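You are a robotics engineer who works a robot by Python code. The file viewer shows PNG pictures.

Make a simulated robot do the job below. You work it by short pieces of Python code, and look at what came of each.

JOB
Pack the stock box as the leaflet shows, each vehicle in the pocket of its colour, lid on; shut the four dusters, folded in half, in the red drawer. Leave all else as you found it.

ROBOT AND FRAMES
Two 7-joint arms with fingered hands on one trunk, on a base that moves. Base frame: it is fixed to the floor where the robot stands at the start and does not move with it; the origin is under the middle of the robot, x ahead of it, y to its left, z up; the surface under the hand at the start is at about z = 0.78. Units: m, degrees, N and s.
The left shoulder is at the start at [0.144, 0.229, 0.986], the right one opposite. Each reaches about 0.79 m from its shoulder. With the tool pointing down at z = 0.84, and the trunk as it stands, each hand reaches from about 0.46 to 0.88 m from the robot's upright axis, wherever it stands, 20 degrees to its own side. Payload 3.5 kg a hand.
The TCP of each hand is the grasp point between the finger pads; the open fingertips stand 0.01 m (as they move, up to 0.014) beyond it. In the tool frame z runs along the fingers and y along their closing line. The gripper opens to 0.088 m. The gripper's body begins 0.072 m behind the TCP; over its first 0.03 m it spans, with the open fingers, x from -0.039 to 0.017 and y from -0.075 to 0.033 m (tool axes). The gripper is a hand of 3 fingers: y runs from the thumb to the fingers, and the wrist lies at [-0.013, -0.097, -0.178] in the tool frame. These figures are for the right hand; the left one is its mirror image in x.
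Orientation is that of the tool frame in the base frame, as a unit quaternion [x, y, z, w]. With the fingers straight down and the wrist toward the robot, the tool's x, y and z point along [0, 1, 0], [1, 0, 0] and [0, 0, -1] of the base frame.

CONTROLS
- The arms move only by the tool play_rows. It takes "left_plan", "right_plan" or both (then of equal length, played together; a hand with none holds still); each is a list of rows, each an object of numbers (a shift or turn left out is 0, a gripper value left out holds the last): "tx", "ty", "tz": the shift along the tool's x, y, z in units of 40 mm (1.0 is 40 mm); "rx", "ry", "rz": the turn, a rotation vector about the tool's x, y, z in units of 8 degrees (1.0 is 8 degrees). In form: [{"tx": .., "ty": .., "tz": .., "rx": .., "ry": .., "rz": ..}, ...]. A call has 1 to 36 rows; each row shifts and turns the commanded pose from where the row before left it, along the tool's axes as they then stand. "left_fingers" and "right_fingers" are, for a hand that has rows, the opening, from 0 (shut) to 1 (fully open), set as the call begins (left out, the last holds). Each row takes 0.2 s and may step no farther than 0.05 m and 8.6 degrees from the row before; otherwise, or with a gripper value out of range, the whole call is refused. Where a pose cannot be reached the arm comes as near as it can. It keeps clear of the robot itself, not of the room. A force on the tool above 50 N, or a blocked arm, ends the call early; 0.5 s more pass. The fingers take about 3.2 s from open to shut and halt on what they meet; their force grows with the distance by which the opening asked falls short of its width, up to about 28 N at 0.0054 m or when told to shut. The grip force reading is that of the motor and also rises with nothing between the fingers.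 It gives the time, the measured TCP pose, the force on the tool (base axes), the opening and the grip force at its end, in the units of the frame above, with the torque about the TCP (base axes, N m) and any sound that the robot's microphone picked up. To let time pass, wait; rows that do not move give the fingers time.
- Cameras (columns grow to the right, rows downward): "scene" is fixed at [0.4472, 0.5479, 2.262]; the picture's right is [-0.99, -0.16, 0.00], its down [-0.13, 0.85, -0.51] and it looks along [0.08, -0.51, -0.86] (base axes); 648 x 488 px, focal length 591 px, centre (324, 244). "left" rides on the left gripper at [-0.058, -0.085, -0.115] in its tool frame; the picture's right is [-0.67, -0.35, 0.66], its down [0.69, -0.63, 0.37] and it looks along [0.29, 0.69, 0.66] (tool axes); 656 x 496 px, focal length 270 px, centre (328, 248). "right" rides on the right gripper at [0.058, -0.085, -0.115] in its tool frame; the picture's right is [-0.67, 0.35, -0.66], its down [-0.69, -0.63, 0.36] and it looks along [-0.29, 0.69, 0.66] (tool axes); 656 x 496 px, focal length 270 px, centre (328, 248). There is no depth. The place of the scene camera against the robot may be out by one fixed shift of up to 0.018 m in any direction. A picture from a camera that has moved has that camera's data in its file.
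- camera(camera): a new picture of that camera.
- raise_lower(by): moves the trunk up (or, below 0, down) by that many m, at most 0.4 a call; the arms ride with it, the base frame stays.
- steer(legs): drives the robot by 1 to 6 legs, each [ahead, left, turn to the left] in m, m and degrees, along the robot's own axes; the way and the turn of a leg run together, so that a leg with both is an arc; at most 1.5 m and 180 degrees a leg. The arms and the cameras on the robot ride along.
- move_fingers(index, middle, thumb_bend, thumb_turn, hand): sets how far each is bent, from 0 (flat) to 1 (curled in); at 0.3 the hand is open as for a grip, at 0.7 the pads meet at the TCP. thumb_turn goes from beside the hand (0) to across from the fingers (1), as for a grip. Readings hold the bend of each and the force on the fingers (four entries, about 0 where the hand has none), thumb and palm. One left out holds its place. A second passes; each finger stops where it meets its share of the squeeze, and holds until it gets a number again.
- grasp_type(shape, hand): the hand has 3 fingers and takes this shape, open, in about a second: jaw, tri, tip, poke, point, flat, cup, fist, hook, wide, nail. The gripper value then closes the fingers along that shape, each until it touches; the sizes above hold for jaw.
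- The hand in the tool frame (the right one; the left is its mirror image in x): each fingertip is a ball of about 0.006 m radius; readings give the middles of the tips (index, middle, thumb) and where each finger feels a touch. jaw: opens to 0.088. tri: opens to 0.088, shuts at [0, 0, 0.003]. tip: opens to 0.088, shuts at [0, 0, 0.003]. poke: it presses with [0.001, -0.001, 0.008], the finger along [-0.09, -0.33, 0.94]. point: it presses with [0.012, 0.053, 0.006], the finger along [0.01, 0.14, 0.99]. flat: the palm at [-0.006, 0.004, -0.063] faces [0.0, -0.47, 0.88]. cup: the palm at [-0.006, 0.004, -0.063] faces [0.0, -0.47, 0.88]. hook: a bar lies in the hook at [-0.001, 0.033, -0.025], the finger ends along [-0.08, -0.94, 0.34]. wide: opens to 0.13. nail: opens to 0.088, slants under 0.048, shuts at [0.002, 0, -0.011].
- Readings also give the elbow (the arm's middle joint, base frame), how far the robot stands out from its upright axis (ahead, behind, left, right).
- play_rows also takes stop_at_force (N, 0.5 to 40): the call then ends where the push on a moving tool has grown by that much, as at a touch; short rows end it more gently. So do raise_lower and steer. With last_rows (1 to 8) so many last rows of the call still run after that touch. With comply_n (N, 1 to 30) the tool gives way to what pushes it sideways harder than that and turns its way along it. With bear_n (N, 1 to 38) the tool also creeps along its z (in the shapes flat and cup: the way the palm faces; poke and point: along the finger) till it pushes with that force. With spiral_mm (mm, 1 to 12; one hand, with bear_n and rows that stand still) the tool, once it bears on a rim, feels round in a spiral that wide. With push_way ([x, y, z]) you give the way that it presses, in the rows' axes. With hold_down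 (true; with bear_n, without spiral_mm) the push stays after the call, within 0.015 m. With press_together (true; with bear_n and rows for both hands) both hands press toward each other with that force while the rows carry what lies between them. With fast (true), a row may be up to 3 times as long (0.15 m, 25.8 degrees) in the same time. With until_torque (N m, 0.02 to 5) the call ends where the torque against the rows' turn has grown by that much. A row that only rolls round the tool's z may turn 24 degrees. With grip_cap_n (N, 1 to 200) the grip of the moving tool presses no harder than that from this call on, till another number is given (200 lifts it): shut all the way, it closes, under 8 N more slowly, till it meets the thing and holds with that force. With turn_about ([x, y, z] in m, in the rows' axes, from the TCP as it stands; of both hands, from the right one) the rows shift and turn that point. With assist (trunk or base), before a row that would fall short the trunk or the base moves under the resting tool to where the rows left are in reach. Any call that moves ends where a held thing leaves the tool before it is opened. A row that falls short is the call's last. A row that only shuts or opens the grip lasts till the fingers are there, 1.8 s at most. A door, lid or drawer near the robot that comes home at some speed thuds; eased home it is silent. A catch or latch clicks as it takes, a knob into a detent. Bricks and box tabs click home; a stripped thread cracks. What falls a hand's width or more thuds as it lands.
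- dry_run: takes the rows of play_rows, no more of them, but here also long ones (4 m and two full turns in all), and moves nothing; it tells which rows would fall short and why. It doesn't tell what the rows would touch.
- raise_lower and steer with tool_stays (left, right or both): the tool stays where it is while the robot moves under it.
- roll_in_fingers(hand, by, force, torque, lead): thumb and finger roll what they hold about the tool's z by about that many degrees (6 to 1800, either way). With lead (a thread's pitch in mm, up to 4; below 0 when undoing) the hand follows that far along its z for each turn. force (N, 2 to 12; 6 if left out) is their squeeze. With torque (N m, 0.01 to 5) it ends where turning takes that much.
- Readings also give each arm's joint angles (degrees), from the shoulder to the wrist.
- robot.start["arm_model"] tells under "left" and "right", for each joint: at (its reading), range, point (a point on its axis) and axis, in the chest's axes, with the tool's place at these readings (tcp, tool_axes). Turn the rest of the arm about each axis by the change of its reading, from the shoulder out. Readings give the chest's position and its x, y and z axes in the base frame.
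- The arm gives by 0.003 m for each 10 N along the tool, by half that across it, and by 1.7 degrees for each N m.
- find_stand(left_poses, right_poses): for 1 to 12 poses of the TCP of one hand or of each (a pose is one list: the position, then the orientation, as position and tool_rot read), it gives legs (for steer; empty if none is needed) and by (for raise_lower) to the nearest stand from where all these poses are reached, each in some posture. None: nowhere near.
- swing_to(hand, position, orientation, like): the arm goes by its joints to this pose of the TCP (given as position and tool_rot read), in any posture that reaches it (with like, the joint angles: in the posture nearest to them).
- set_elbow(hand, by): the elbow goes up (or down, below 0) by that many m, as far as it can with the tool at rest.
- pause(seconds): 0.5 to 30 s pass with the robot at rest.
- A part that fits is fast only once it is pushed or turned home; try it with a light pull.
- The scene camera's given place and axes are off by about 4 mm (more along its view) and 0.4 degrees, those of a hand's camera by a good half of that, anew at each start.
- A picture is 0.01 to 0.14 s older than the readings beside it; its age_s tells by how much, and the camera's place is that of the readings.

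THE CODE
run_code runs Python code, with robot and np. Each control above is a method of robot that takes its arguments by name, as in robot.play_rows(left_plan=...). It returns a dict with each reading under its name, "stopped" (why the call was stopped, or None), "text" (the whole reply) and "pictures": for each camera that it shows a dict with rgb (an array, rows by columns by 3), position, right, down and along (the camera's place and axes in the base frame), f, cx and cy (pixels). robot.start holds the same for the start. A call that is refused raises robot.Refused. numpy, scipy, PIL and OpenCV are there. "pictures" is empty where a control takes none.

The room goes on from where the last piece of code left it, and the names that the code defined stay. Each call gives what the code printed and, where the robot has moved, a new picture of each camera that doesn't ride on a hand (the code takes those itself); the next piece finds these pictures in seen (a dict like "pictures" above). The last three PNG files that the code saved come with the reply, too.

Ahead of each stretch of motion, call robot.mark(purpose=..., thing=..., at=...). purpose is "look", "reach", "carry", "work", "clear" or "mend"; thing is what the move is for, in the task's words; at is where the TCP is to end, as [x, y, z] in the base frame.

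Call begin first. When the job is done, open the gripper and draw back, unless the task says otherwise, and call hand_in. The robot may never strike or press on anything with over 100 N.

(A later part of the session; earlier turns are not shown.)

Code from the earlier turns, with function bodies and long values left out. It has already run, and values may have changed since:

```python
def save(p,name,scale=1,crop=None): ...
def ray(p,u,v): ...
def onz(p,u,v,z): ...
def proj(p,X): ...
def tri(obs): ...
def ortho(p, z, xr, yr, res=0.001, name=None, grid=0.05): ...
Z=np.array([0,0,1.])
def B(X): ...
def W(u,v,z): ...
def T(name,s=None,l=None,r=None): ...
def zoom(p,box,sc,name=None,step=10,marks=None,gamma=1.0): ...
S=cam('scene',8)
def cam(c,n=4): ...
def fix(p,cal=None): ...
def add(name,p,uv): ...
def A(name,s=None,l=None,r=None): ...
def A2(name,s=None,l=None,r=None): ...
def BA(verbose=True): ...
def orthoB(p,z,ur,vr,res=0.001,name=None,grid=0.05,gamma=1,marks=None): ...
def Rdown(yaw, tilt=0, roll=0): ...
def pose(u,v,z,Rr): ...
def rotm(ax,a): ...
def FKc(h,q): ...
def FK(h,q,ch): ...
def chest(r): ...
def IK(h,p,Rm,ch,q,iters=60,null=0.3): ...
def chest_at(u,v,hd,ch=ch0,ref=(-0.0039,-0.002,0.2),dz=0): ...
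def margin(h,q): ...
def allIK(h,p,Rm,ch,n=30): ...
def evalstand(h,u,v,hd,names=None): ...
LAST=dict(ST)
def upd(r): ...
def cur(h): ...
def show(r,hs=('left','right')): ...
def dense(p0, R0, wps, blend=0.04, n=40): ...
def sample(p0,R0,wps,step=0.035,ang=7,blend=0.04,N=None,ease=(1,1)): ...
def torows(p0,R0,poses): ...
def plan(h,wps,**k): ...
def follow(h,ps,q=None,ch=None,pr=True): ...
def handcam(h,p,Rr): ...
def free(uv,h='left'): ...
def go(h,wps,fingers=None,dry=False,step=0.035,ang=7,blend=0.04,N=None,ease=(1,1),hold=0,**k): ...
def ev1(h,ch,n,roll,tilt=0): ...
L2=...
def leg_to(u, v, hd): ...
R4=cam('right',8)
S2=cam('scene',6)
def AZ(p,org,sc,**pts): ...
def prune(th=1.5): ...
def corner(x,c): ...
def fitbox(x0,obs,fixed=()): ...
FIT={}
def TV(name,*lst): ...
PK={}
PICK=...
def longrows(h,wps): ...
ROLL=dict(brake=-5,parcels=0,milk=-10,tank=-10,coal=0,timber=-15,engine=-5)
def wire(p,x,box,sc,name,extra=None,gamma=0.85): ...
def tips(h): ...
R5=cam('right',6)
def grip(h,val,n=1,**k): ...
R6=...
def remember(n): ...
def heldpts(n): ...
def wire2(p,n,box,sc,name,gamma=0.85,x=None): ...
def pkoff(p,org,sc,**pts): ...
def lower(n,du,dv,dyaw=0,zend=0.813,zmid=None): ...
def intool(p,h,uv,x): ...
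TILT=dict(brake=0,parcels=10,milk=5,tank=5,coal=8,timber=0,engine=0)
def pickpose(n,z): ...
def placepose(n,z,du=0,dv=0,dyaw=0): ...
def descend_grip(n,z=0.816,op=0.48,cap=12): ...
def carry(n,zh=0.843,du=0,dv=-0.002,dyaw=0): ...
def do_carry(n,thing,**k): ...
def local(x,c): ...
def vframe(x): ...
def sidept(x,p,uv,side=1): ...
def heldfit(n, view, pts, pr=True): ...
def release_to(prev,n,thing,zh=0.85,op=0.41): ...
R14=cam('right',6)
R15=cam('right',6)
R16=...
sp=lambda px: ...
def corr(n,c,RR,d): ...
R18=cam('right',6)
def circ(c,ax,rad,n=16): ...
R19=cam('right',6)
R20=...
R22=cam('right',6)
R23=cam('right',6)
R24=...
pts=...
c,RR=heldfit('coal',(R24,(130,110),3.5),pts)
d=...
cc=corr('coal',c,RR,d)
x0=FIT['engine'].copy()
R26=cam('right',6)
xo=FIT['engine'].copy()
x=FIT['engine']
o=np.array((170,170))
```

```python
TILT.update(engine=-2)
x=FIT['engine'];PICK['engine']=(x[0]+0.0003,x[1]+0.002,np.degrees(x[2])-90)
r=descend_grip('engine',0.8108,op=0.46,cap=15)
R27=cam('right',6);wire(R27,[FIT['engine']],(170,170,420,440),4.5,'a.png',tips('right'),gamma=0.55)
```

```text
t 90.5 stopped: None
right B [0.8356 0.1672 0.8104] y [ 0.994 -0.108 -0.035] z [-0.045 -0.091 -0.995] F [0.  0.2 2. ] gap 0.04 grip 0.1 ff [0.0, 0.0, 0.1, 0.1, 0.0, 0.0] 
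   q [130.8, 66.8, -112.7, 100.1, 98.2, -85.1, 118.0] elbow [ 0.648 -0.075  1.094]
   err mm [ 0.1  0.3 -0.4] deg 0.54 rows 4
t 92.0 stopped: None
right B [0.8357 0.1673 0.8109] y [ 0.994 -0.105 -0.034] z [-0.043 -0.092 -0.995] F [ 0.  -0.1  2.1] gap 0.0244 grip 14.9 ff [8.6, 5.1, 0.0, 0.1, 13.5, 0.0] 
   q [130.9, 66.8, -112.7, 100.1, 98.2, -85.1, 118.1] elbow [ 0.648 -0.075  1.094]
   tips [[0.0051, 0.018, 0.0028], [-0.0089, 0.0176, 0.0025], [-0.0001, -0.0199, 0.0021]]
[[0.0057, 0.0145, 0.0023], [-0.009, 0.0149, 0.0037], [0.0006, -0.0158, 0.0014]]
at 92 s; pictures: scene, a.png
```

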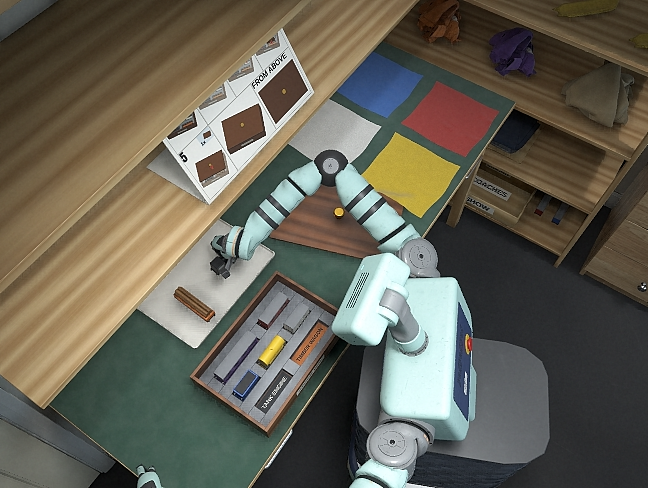

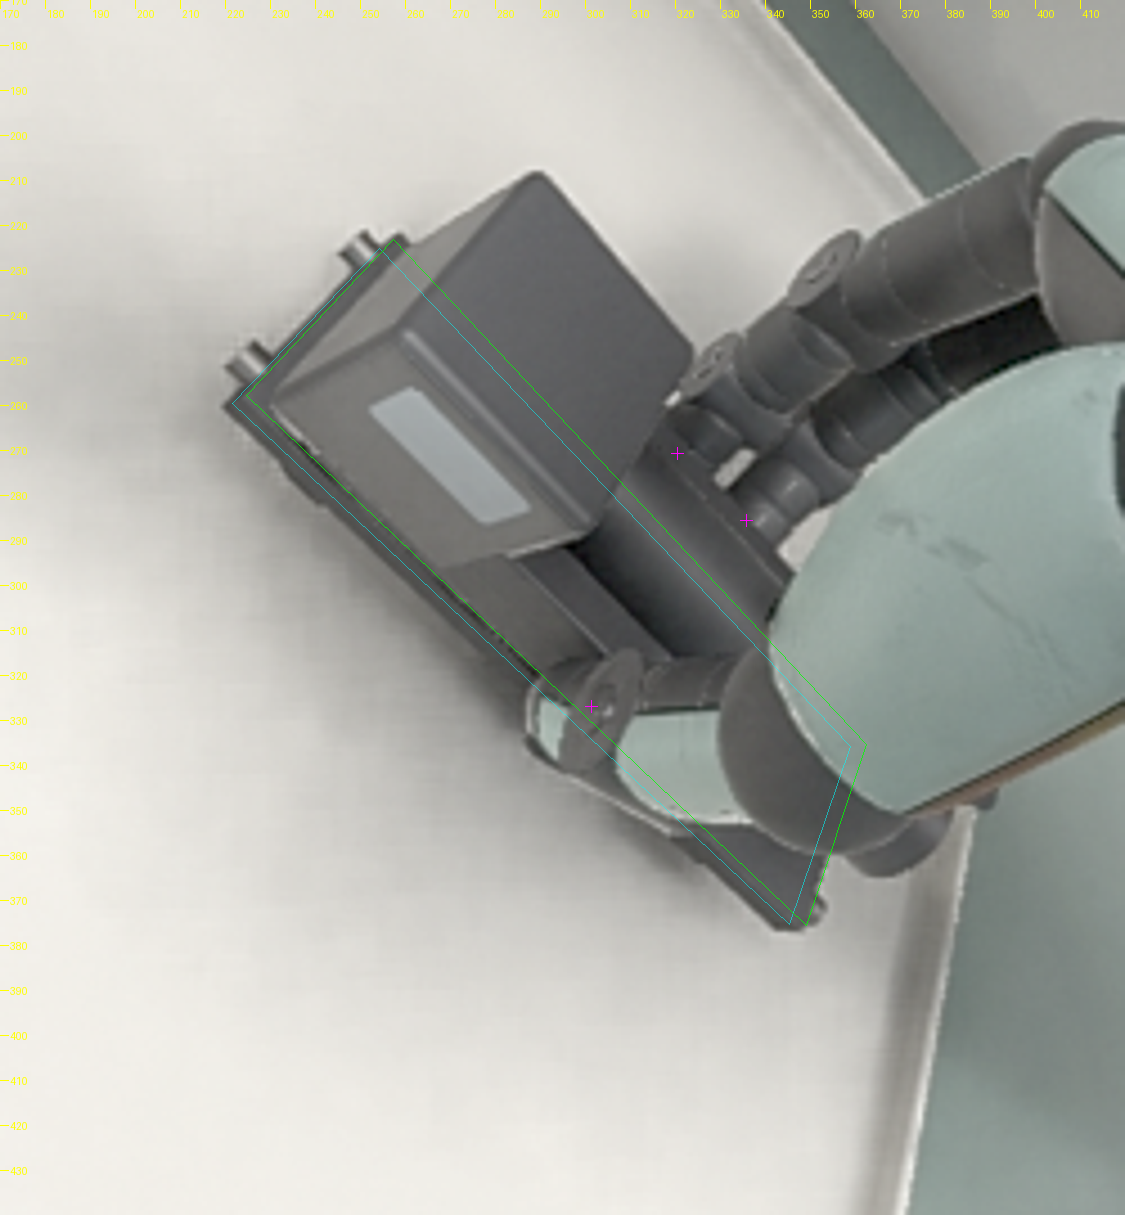

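```python
r=do_carry('engine','tank engine',du=0.0005,dv=0.0)
if r:
    R28=cam('right',6);wire2(R28,'engine',(130,110,470,470),3.5,'a.png',gamma=0.6);print(r['right_fingertips'])
```

```text
every row is in reach
t 96.2 stopped: None
right B [0.5041 0.3947 0.8383] y [ 0.999  0.004 -0.033] z [-0.032 -0.088 -0.996] F [-0.9  0.8 -1.5] gap 0.0248 grip 14.8 ff [9.2, 5.2, 0.1, 0.2, 14.3, 0.0] 
   q [156.1, 15.5, -105.6, 100.1, 132.7, -94.6, 157.6] elbow [0.511 0.17  1.172]
   err mm [-0.5 -0.5 -0.1] deg 0.16 rows 19
[[0.0051, 0.018, 0.0028], [-0.0089, 0.0176, 0.0025], [-0.0001, -0.0199, 0.0021]]
at 96 s; pictures: scene, a.png
```

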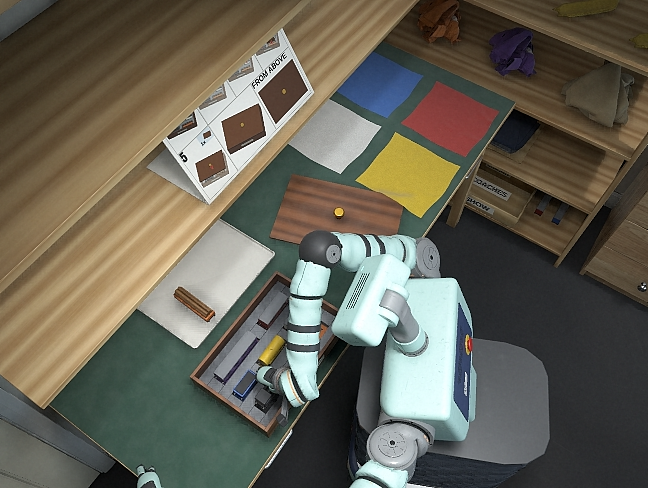

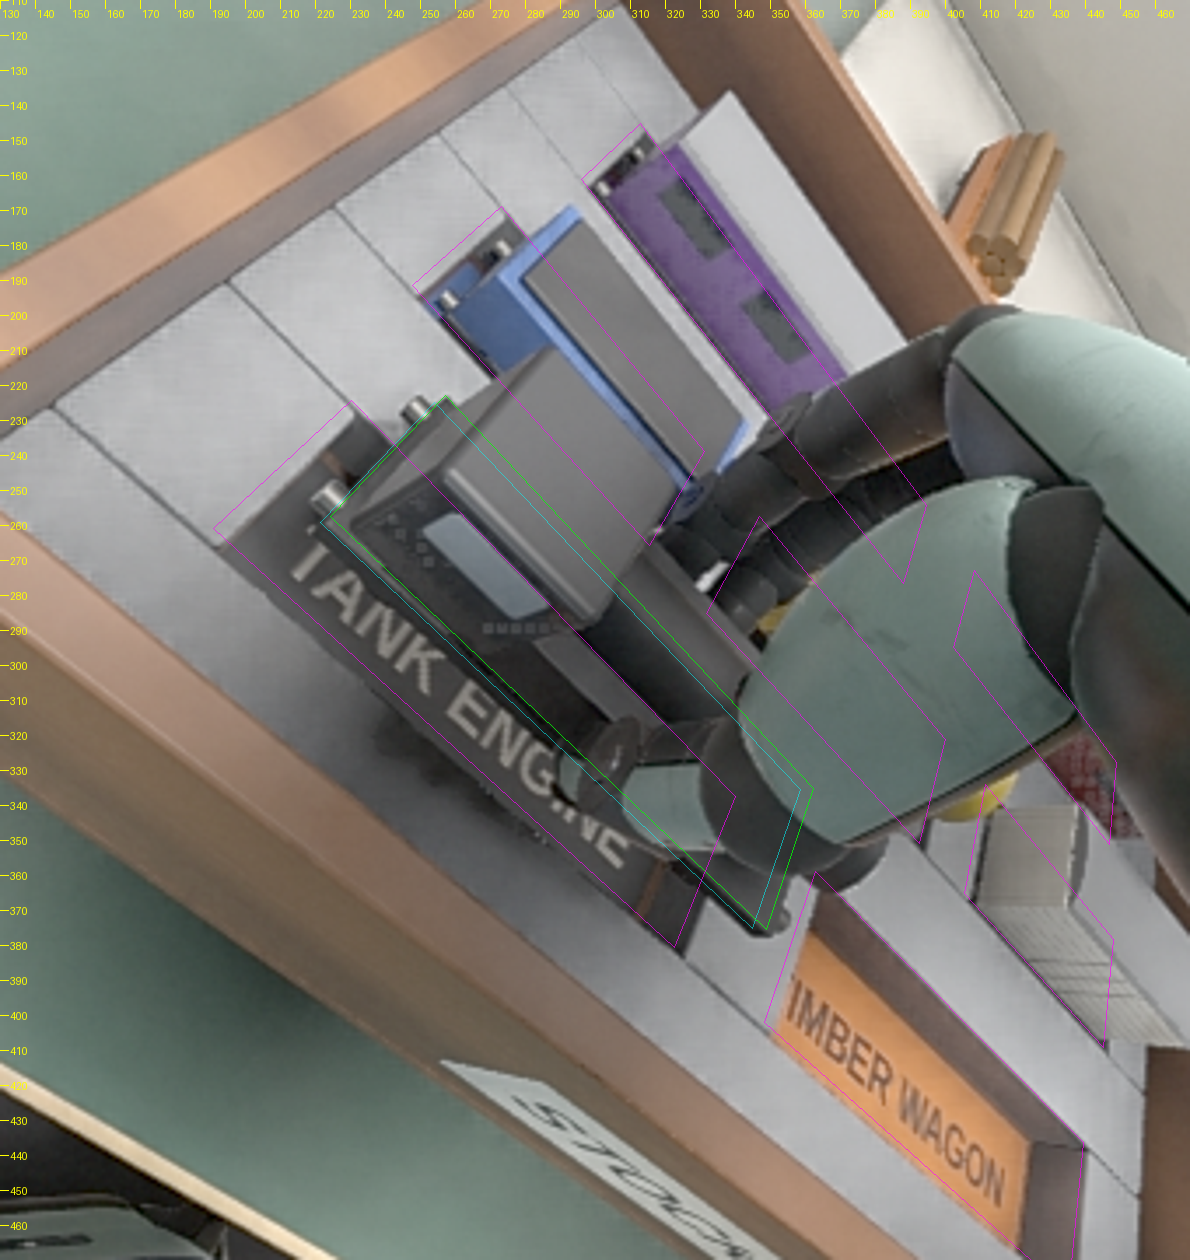

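```python
x=FIT['engine'];o=np.array((170,170))
sp=lambda px:sidept(x,R26,o+np.array(px)/4.5)
pts=[(sp(a),b) for a,b in [((77,492),(313,527)),((592,945),(760,936)),((117,495),(350,526)),((191,497),(422,532)),((220,481),(457,512)),((323,576),(548,611)),((294,591),(514,620))]]
c,RR=heldfit('engine',(R28,(130,110),3.5),pts)
d=pkoff(R28,(130,110),3.5,engNL=(219,546),engFL=(357,415),engNR=(683,957),timbNL=(771,1035),timbFL=(822,880),coalNL=(419,296),coalFL=(507,217));print(PK['engine']+d)
cc=corr('engine',c,RR,d)
if max(abs(cc[0]),abs(cc[1]))<0.005 and abs(cc[2])<3:
    r=lower('engine',*cc,0.8105);print(r['right_fingertips']);R29=cam('right',4);wire2(R29,'engine',(130,110,470,470),2.5,'a.png',gamma=0.6)
```

```text
centre [0.5028 0.3922 0.8436] low centre [0.5035 0.3919 0.8196] yaw off -0.32 left end up -0.82 lean to +U -1.5 res 1.5 shift [-1.  -0.1  0.7]
engNL [-1.6 -2.5  0. ]
engFL [-1.4 -2.5  0. ]
engNR [-0.3 -3.   0. ]
timbNL [-1.  -2.8  0. ]
timbFL [-0.4 -3.   0. ]
coalNL [-0.4 -2.2  0. ]
coalFL [-0.7 -2.4  0. ]
[0.5033 0.3926 0.8002]
corr [-0.0676  0.6192] 0.4693740891369377
t 98.0 stopped: stopped in row 5 (right hand): the force on the tool changed by as much as was asked; the commanded pose now lies on the row's line, as far along as the tool got
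right B [0.504  0.3956 0.815 ] y [ 0.999  0.013 -0.039] z [-0.038 -0.083 -0.996] F [-0.3  1.1  0.6] gap 0.0248 grip 14.8 ff [9.6, 5.4, 0.0, 0.0, 14.3, 0.0] 
   q [153.9, 14.0, -106.7, 100.8, 129.0, -92.0, 159.0] elbow [0.515 0.177 1.16 ]
   err mm [0.  0.2 4.5] deg 0.49 rows 5
time: 98.0
[[0.0051, 0.018, 0.0028], [-0.0089, 0.0176, 0.0025], [-0.0001, -0.0199, 0.0021]]
at 98 s; pictures: scene, a.png
```

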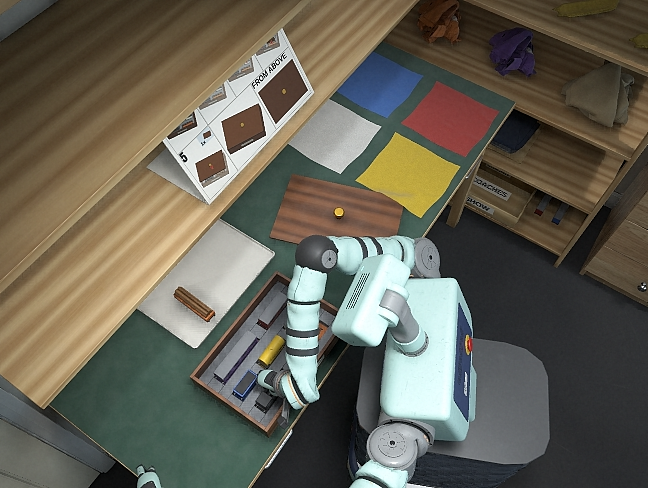

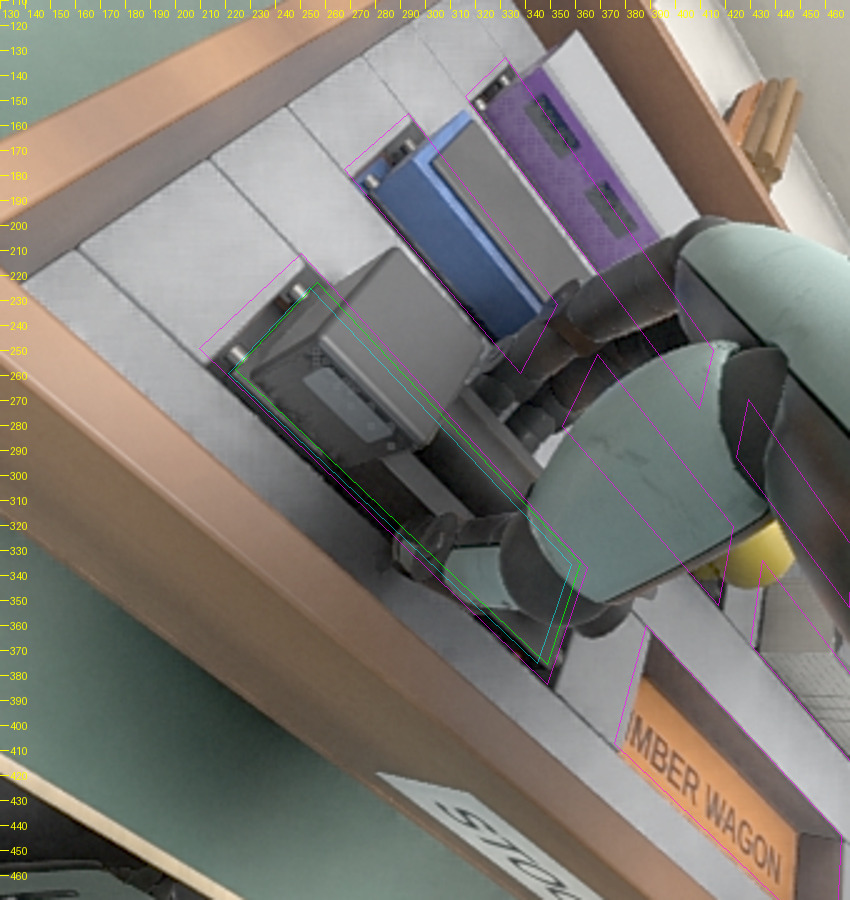

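```python
FIT['timber']=fitbox(FIT['timber'],[((R14,(130,110),3.5),[((1,1,1),(138,652)),((1,1,0),(98,658))]),((R15,(130,110),3),[((1,1,1),(235,533)),((1,1,0),(187,540))]),((R18,(130,110),3.5),[((1,-1,1),(354,1105))]),((R19,(130,110),3.5),[((1,-1,1),(516,1180))]),((R6,(130,130),4),[((-1,1,1),(722,195))]),((R20,(130,110),3.5),[((-1,1,1),(757,145))])],fixed=(3,4,5,6))
x=FIT['timber'];PICK['timber']=(x[0],x[1],np.degrees(x[2])+90)
TILT.update(timber=-2)
for roll in (-10,-15,-20):
    ROLL['timber']=roll
    w=[(cur('right')[0]+0.06*Z,cur('right')[1]),pickpose('timber',0.86),pickpose('timber',0.812),pickpose('timber',0.88),placepose('timber',0.888,0,-0.003),placepose('timber',0.812,0,-0.003)]
    print(roll,robot.dry_run(right_plan=longrows('right',w))['text'].split('\n')[0], IK('right',w[-1][0],w[-1][1].as_matrix(),chest(LAST),[150,30,-105,120,120,-95,150],30)[0].round())
ROLL['timber']=-15
r=release_to('tank engine','timber','timber wagon',zh=0.853,op=0.39)
R30=cam('right',6);wire(R30,[FIT['timber']],(130,110,470,470),3.5,'a.png',tips('right'))
```

```text
u 0.8211 v 0.3268 yaw -3.6 L 0.1198 W 0.0306 zt 0.8093 zb 0.7975 rms 2.55 max 5.7
-10 every row is in reach [ 159.   30. -111.  134.  124.  -88.  170.]
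-15 every row is in reach [ 159.   28. -112.  131.  129.  -90.  165.]
-20 every row is in reach [ 159.   26. -112.  128.  134.  -93.  162.]
t 99.2 stopped: None
right B [0.504  0.3955 0.8154] y [ 0.999  0.013 -0.039] z [-0.038 -0.083 -0.996] F [-0.5  0.6  1.7] gap 0.0324 grip 0.1 ff [0.3, 0.0, 0.1, 0.0, 0.1, 0.0] 
   q [153.9, 14.1, -106.7, 100.7, 129.0, -92.0, 158.9] elbow [0.515 0.177 1.16 ]
   tips [[0.0045, 0.0227, 0.0022], [-0.0089, 0.0221, 0.0047], [0.0002, -0.0252, 0.0026]]
every row is in reach
t 103.1 stopped: None
right B [0.821  0.3262 0.8542] y [ 0.062  0.997 -0.036] z [ 0.26  -0.051 -0.964] F [-0.3  1.3  0. ] gap 0.0332 grip 0.1 ff [0.1, 0.0, 0.1, 0.0, 0.1, 0.0] 
   q [111.9, 56.8, -76.8, 81.3, 110.0, -63.4, 1.6] elbow [ 0.672 -0.032  1.025]
   err mm [-0.2 -0.6  1.2] deg 0.26 rows 17
at 103 s; pictures: scene, a.png
```

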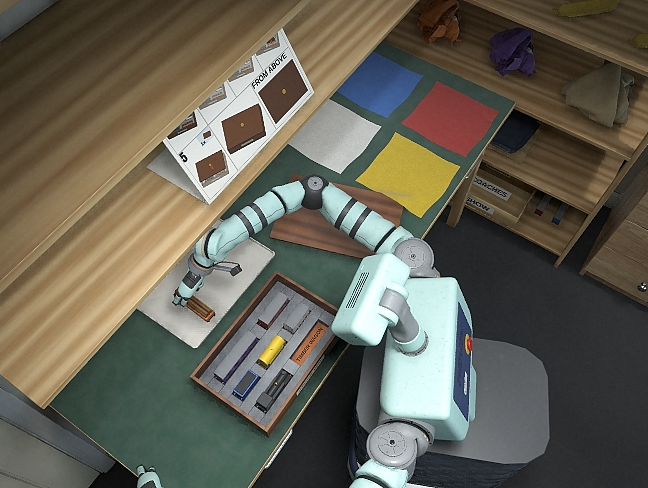

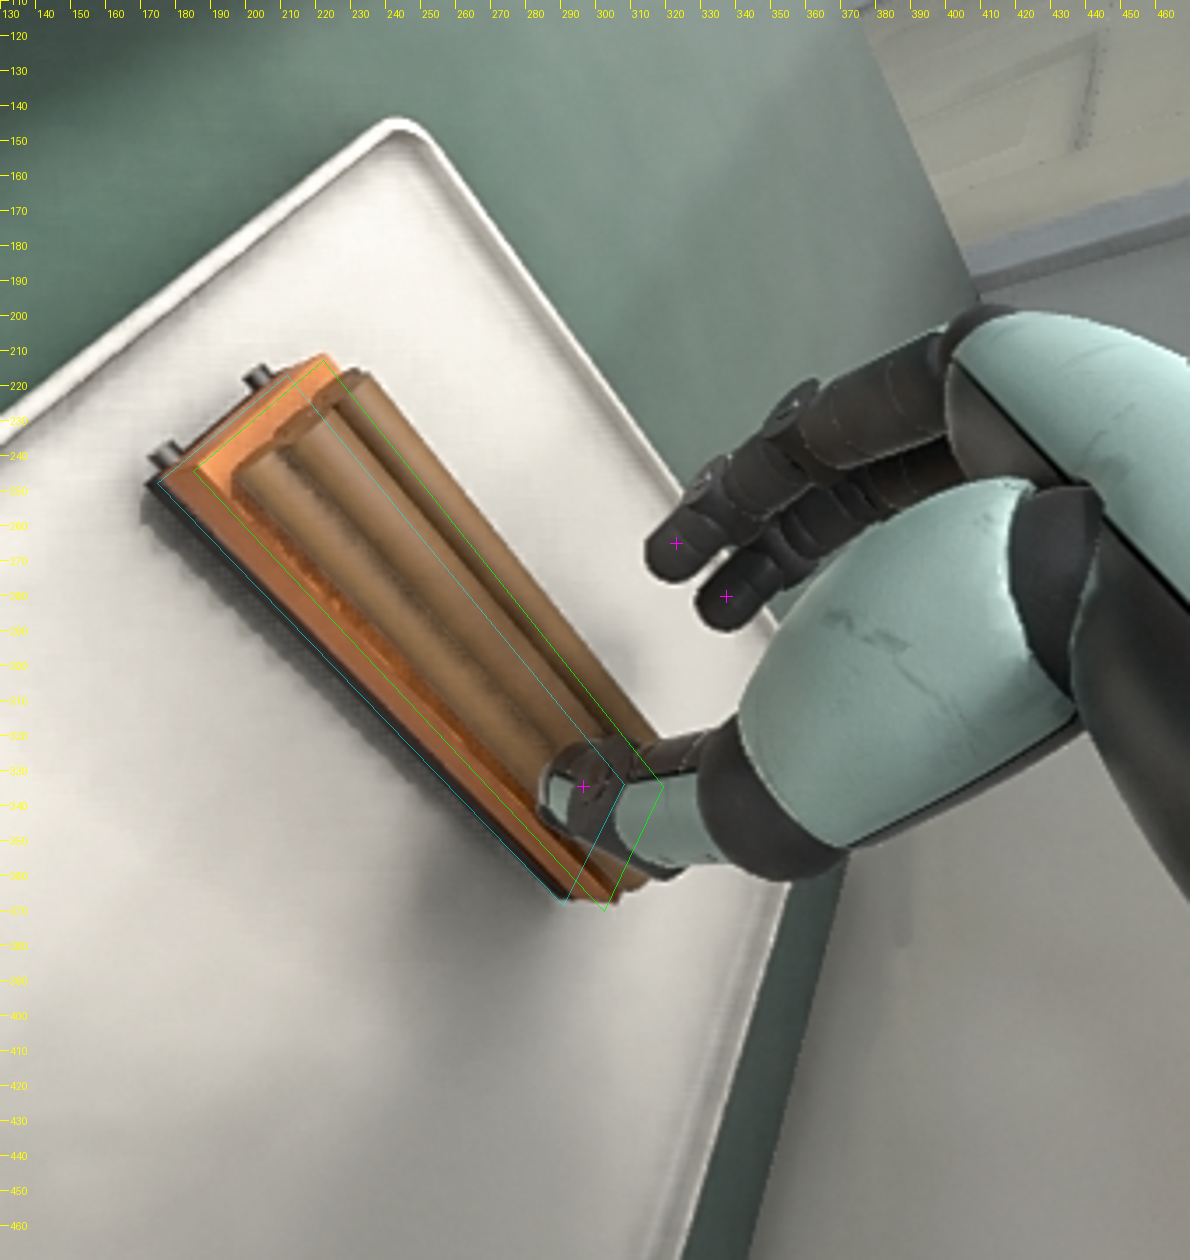

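```python
x0=FIT['timber'].copy();x0[3]=0.121;x0[4]=0.0295
FIT['timber']=fitbox(x0,[((R30,(130,110),3.5),[((-1,-1,1),(201,462)),((-1,1,1),(324,352)),((-1,-1,0),(160,481)),((1,-1,1),(617,902)),((1,-1,0),(574,897))])],fixed=(3,4,6))
x=FIT['timber'];PICK['timber']=(x[0]-0.002,x[1],np.degrees(x[2])+90)
r=descend_grip('timber',0.811,op=0.47,cap=14)
R31=cam('right',6);wire(R31,[FIT['timber']],(130,110,470,470),3.5,'a.png',tips('right'))
```

```text
u 0.8211 v 0.3281 yaw -2.7 L 0.1210 W 0.0295 zt 0.8109 zb 0.7975 rms 0.44 max 1.0
t 105.3 stopped: None
right B [0.8197 0.3286 0.8107] y [ 0.054  0.998 -0.038] z [ 0.258 -0.05  -0.965] F [-0.3  0.9 -1.6] gap 0.04 grip 0.0 ff [0.0, 0.0, 0.0, 0.0, 0.0, 0.0] 
   q [108.4, 55.7, -79.0, 82.0, 105.6, -57.6, 0.7] elbow [ 0.674 -0.031  1.007]
   err mm [ 0.6  0.5 -0.3] deg 0.39 rows 4
t 106.8 stopped: None
right B [0.8197 0.3287 0.811 ] y [ 0.054  0.998 -0.038] z [ 0.258 -0.05  -0.965] F [-0.5  1.  -1.3] gap 0.0264 grip 13.5 ff [8.3, 4.2, 0.0, 0.1, 12.7, 0.0] 
   q [108.4, 55.7, -79.0, 82.0, 105.6, -57.6, 0.7] elbow [ 0.674 -0.031  1.007]
   tips [[0.005, 0.0185, 0.0027], [-0.009, 0.0202, 0.0032], [0.0005, -0.018, 0.0023]]
[[0.0048, 0.0158, 0.0029], [-0.009, 0.0158, 0.0035], [0.0004, -0.0155, 0.0014]]
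at 107 s; pictures: scene, a.png
```

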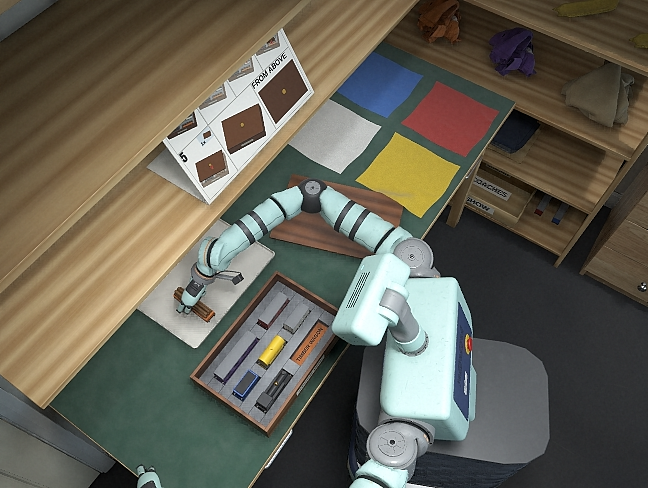

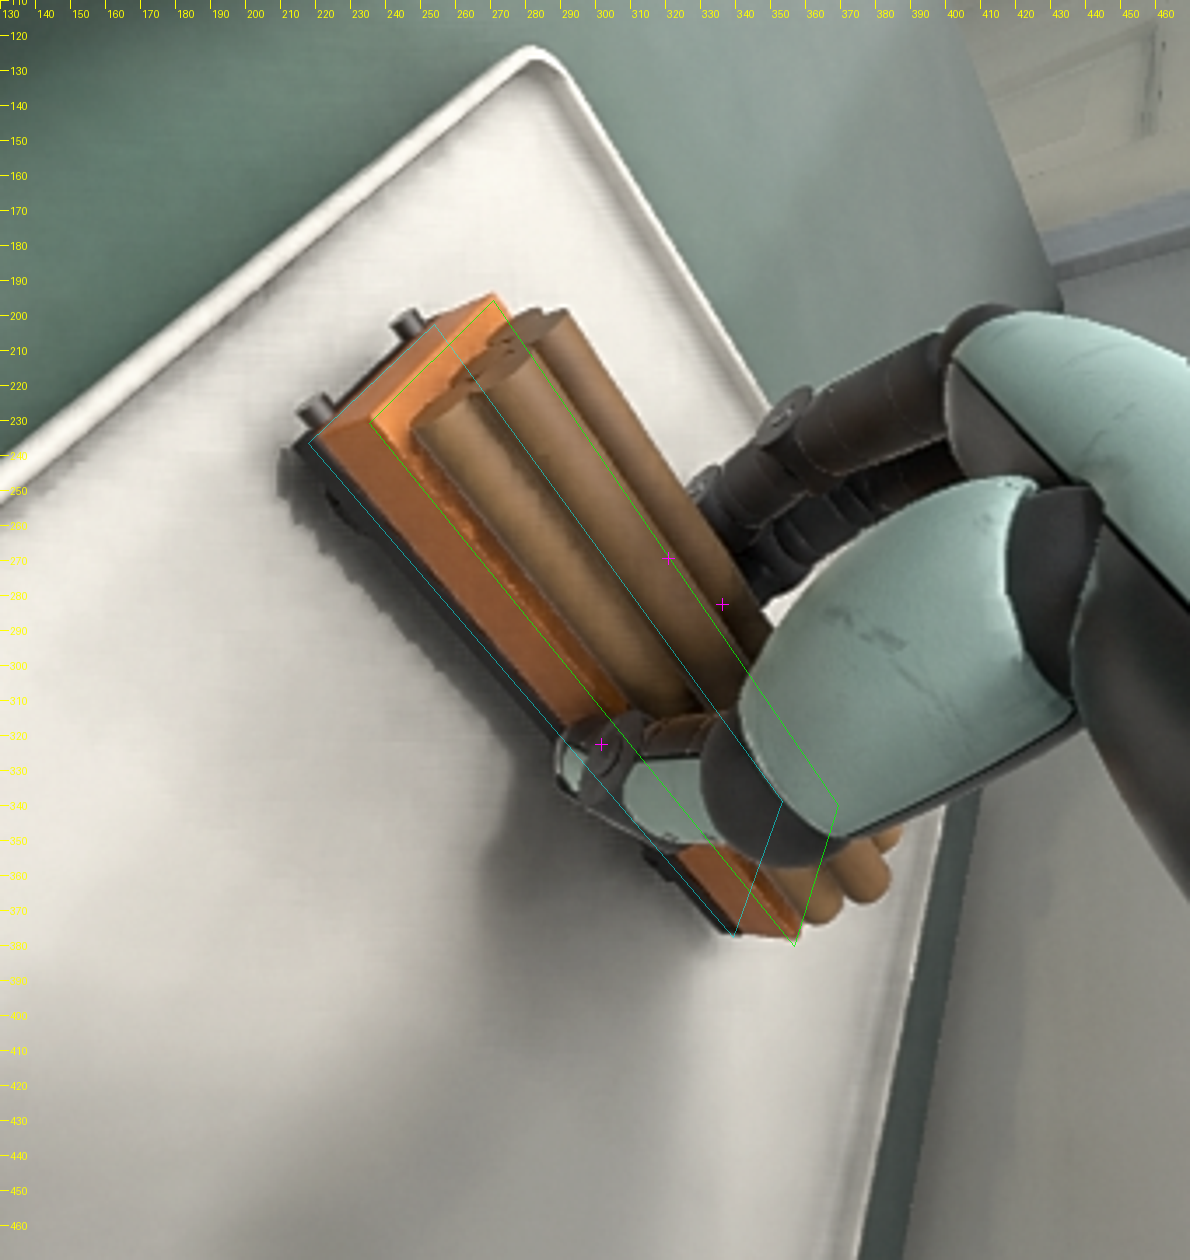

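```python
r=do_carry('timber','timber wagon',du=-0.0012,dv=-0.0015)
if r:
    R32=cam('right',6);wire2(R32,'timber',(130,110,470,470),3.5,'a.png',gamma=0.8);print(r['right_fingertips'])
```

```text
every row is in reach
t 110.9 stopped: None
right B [0.5033 0.2378 0.8385] y [ 0.999  0.005 -0.036] z [-0.033 -0.253 -0.967] F [ 0.2 -0.7  0.1] gap 0.0256 grip 14.3 ff [8.5, 4.2, 0.1, 0.1, 12.6, 0.0] 
   q [162.2, 31.1, -109.2, 131.1, 134.4, -92.8, 163.1] elbow [0.528 0.095 1.217]
   err mm [-0.3 -1.4  0. ] deg 0.36 rows 18
[[0.005, 0.0185, 0.0027], [-0.009, 0.0202, 0.0032], [0.0005, -0.018, 0.0023]]
at 111 s; pictures: scene, a.png
```

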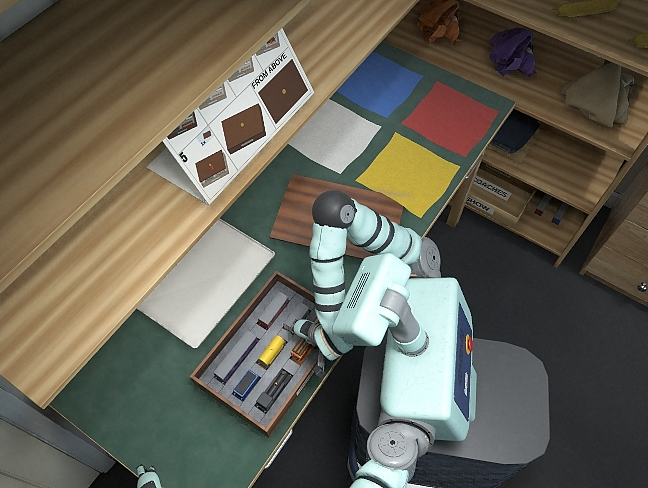

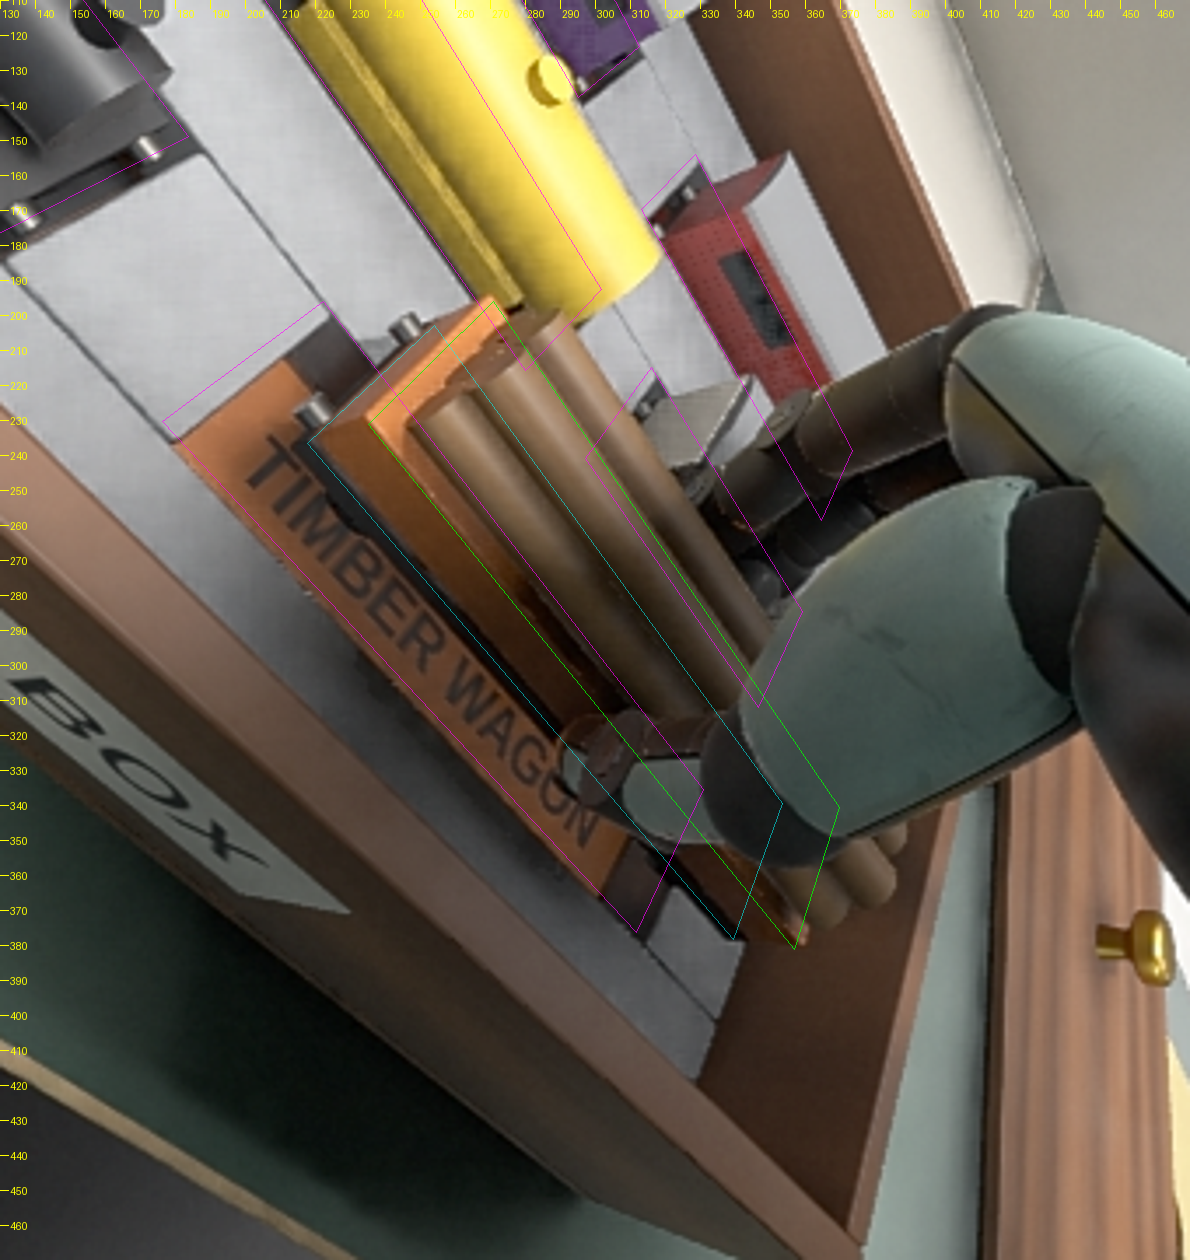

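```python
x=FIT['timber']
pts=[(local(x,(-1,-1,1)),(368,418)),(local(x,(-1,1,1)),(489,295)),(local(x,(-1,-1,0)),(313,438)),(local(x,(1,-1,1)),(806,944)),(local(x,(1,-1,0)),(748,938))]
c,RR=heldfit('timber',(R32,(130,110),3.5),pts)
d=pkoff(R32,(130,110),3.5,timbNL=(176,442),timbFL=(332,315),timbNR=(646,942),engFR=(203,153),engNR=(8,263),brakeNL=(648,217));print(PK['timber']+d)
cc=corr('timber',c,RR,d)
if max(abs(cc[0]),abs(cc[1]))<0.005 and abs(cc[2])<3:
    r=lower('timber',*cc,0.811);print(r['right_fingertips']);R33=cam('right',4);wire2(R33,'timber',(130,110,470,470),2.5,'a.png',gamma=0.8)
```

```text
centre [0.504  0.2368 0.8436] low centre [0.5039 0.2363 0.8196] yaw off 0.36 left end up -1.31 lean to +U 0.28 res 0.8 shift [1.3 0.5 0.6]
timbNL [-0.6 -3.4  0. ]
timbFL [-0.4 -2.6  0. ]
timbNR [ 0.2 -3.8  0. ]
engFR [ 0.3 -2.8  0. ]
engNR [ 0.  -3.4  0. ]
brakeNL [ 0.7 -2.5  0. ]
[0.5048 0.2375 0.8002]
corr [0.8946 1.1521] -0.20870459841339303
t 112.7 stopped: stopped in row 5 (right hand): the force on the tool changed by as much as was asked; the commanded pose now lies on the row's line, as far along as the tool got
right B [0.5046 0.2391 0.8166] y [ 0.999  0.008 -0.034] z [-0.031 -0.254 -0.967] F [0.2 1.1 1.5] gap 0.0252 grip 14.0 ff [9.0, 4.3, 0.1, 0.0, 12.9, 0.1] 
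   q [159.4, 28.7, -110.2, 131.1, 130.7, -91.7, 165.9] elbow [0.536 0.11  1.202]
   err mm [0.5 0.2 5.6] deg 0.39 rows 5
time: 112.7
[[0.005, 0.0185, 0.0027], [-0.009, 0.0202, 0.0032], [0.0, -0.0194, 0.0032]]
at 113 s; pictures: scene, a.png
```

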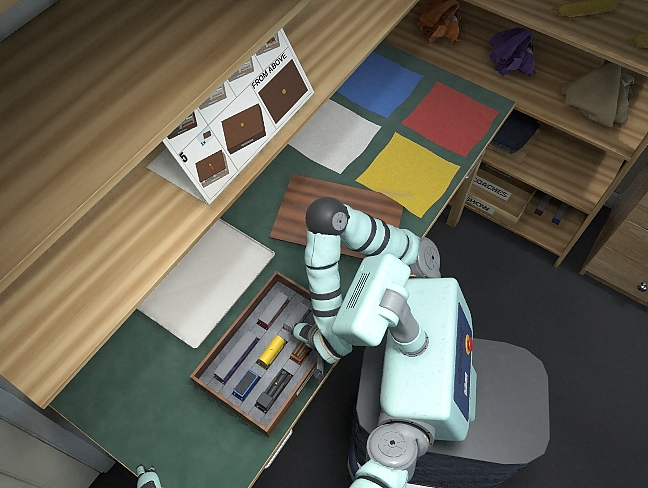

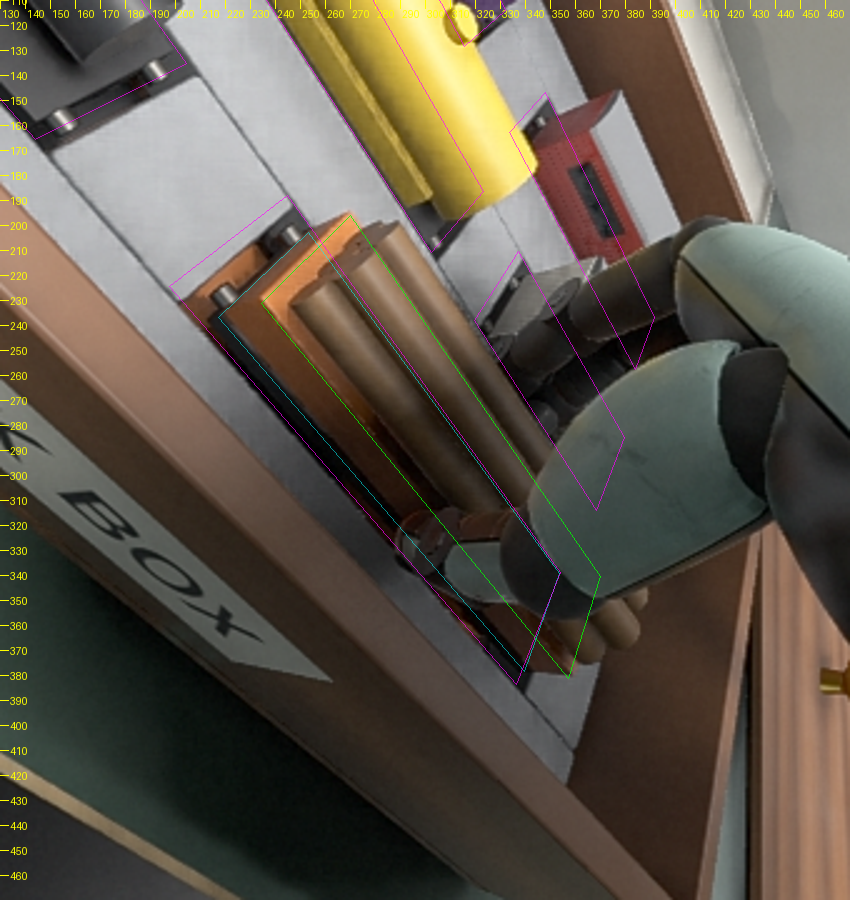

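```python
zoom(R16,(405,380,470,450),12,'a.png',10)
zoom(R23,(380,330,656,496),4,'b.png',10,gamma=0.7)
S4=cam('scene',8)
orthoB(S2,0.7876,(0.40,0.9),(-0.35,0.1),0.0005,'c.png',0.02)
p,Rr=cur('right')
for psi in (-30,-15,0,15):
  for roll in (0,):
    w=[(p+0.065*Z,Rr),(W(0.64,0.05,0.88),Rdown(psi/2)),(W(0.66,-0.132,0.86),Rdown(psi)),(W(0.66,-0.132,0.811),Rdown(psi)),(W(0.66,-0.10,0.89),Rdown(psi)),(W(0.568,0.311,0.89),Rdown(psi+70.4)),(W(0.568,0.311,0.865),Rdown(psi+70.4))]
    print(psi,robot.dry_run(right_plan=longrows('right',w))['text'].split('\n')[0][:250])
    q,e,ea,pts=IK('right',w[3][0],w[3][1].as_matrix(),chest(LAST),[130,90,-110,130,100,-90,120],30);print('  ',q.round(),round(e,3),B(pts[3]).round(2))
```

```text
-30 right hand would fall short: row 2, 3, 4, 5, 6 (row 2: joint 4 at its end (1 is at the shoulder); short by 0.126 m and 12.0 degrees; another posture of the arm reaches the last pose; with assist the robot looks for a place from which the rows are in 
   [ 97. 139. -87. 144.  85. -85. 124.] 0.038 [ 0.39 -0.3   1.08]
-15 right hand would fall short: row 2, 3, 4, 5, 6 (row 2: joint 1, 4 at its end (1 is at the shoulder); short by 0.135 m and 10.0 degrees; another posture of the arm reaches the last pose; with assist the robot looks for a place from which the rows are 
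   [ 96. 145. -90. 144.  78. -67. 101.] 0.036 [ 0.36 -0.3   1.09]
0 right hand would fall short: row 2, 3, 4, 5, 6 (row 2: joint 1, 4 at its end (1 is at the shoulder); short by 0.14 m and 9.0 degrees; another posture of the arm reaches the last pose; with assist the robot looks for a place from which the rows are in
   [ 93. 147. -91. 144.  78. -50.  76.] 0.012 [ 0.35 -0.3   1.1 ]
15 right hand would fall short: row 2, 3, 4, 5, 6 (row 2: joint 1, 4 at its end (1 is at the shoulder); short by 0.146 m and 11.0 degrees; another posture of the arm reaches the last pose; with assist the robot looks for a place from which the rows are 
   [ 90. 147. -91. 142.  90. -36.  44.] 0.02 [ 0.36 -0.3   1.1 ]
at 113 s; pictures: scene, a.png, b.png, c.png
```

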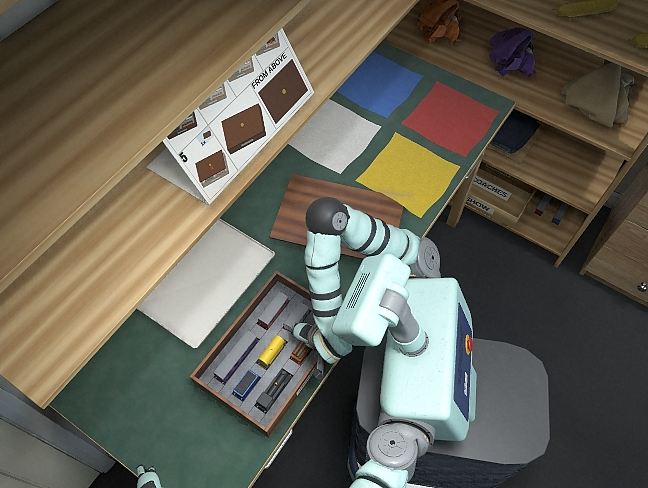

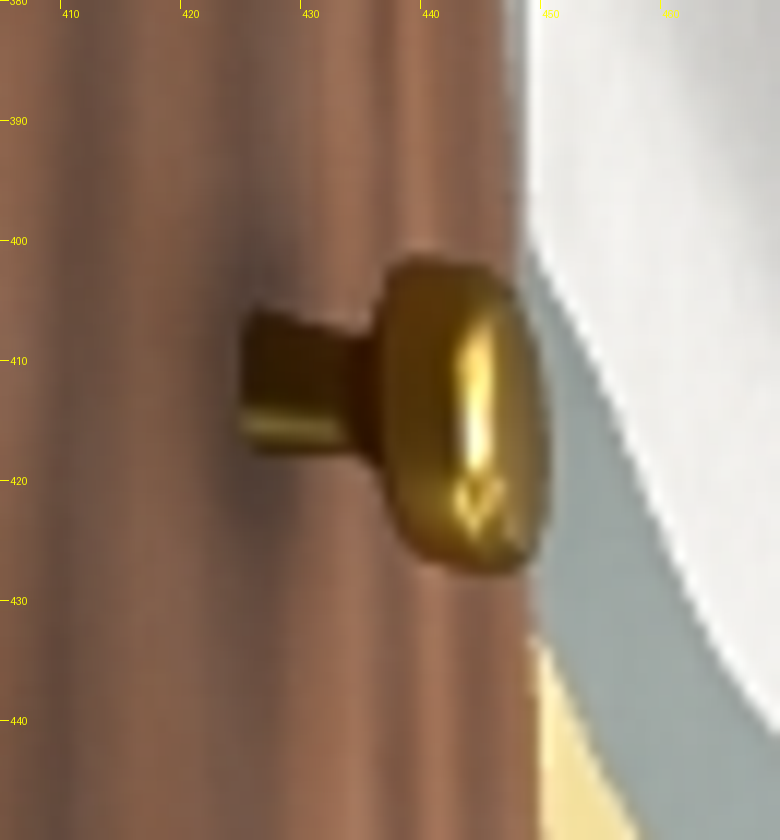

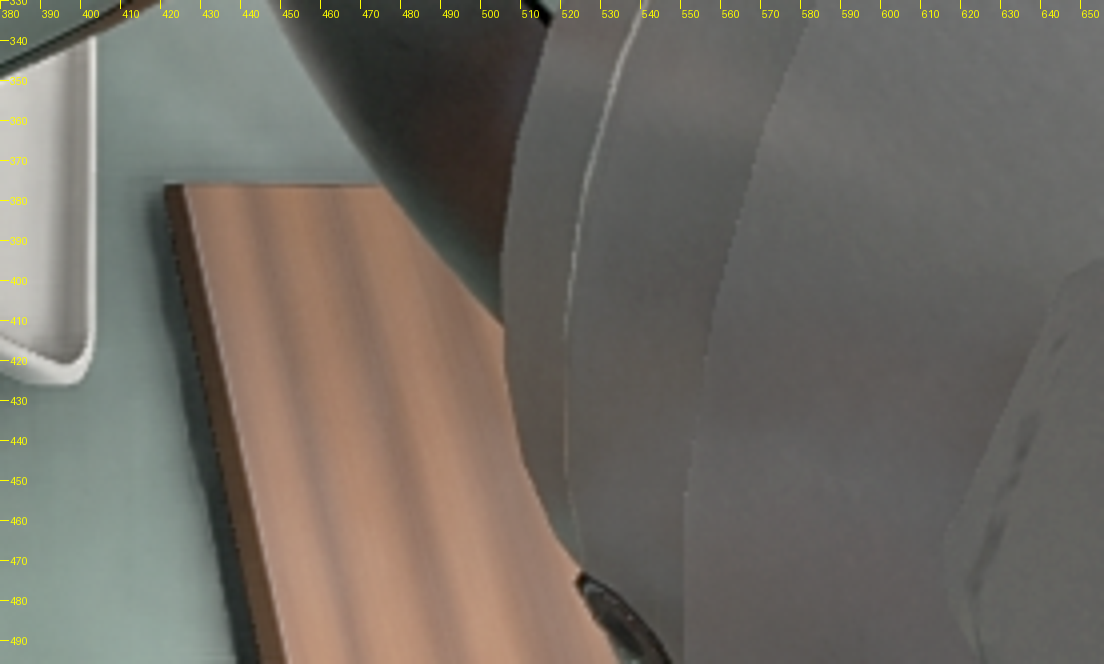

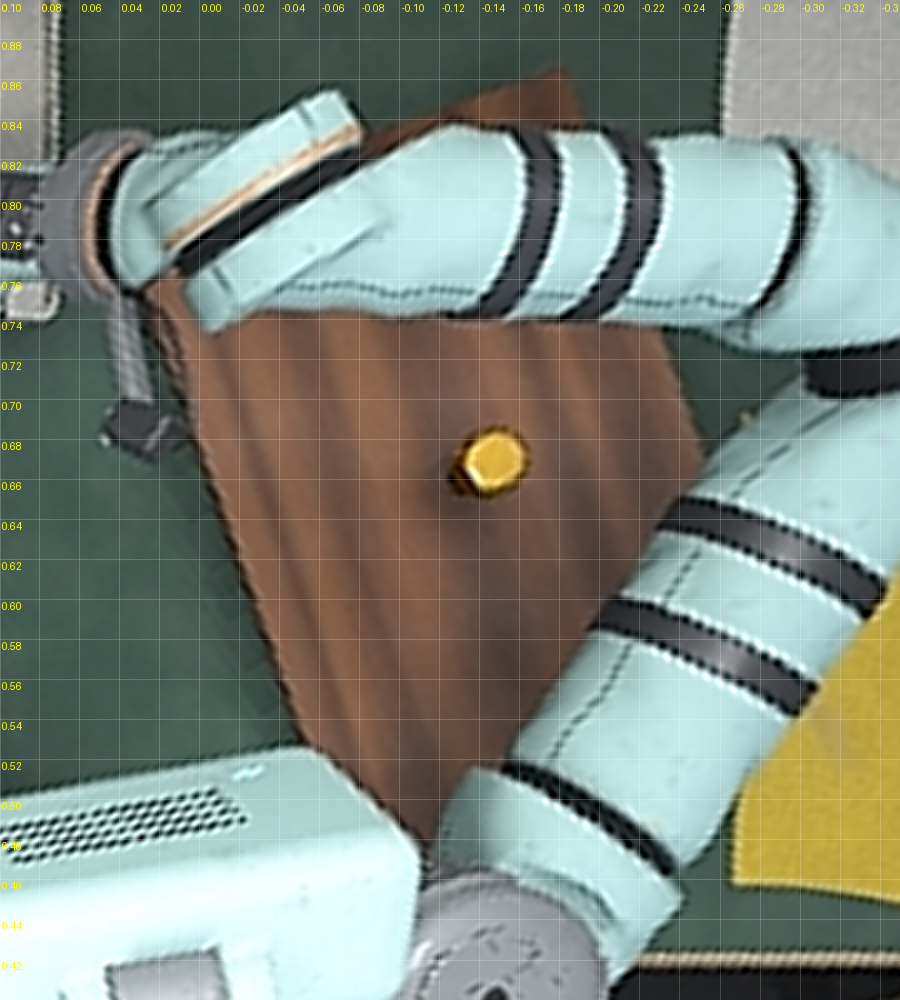

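```python
vS0=(S,(0,0),1);vL2b=(L2,(0,0),2.2)
zoom(L2,(390,130,560,400),4.5,'a.png',10,gamma=0.6)
zoom(S,(250,415,310,480),12,'b.png',10,gamma=0.7)
I=orthoB(S4,0.779,(0.38,1.06),(-0.92,-0.2),0.0006,'c.png',0.02)
Sf=fix(S4)
print('handle R',[B(onz(Sf,467,177,z)).round(3) for z in (0.66,0.69,0.72)],[B(onz(Sf,482,156.5,z)).round(3) for z in (0.66,0.69,0.72)])
TV('base top rear-left',(vS0,(620,441)),((dict(S4,position=S4['position']-np.array([0.1853,0.0534,0])),(0,0),1),(549,438)))
# knob
for nm,px in [('stem foot',(243,382)),('head under',(380,410)),('head top',(520,425))]:
    o,d=ray(fix(R16),405+px[0]/12,380+px[1]/12);k=W(0.6603,-0.133,0);t=((k-o)[:2]@d[:2])/(d[:2]@d[:2]);print(nm,B(o+t*d),t)
```

```text
handle R [array([ 0.437, -0.58 ,  0.66 ]), array([ 0.432, -0.556,  0.69 ]), array([ 0.427, -0.533,  0.72 ])] [array([ 0.435, -0.687,  0.66 ]), array([ 0.43 , -0.662,  0.69 ]), array([ 0.425, -0.636,  0.72 ])]
base top rear-left [-0.2917 -0.0594  0.6452] 5.9
stem foot [ 0.6595 -0.1333  0.7872] 0.4851734046271342
head under [ 0.659  -0.1335  0.8034] 0.48029825614524685
head top [ 0.6598 -0.1332  0.8193] 0.4760166416945312
at 113 s; pictures: a.png, b.png, c.png
```

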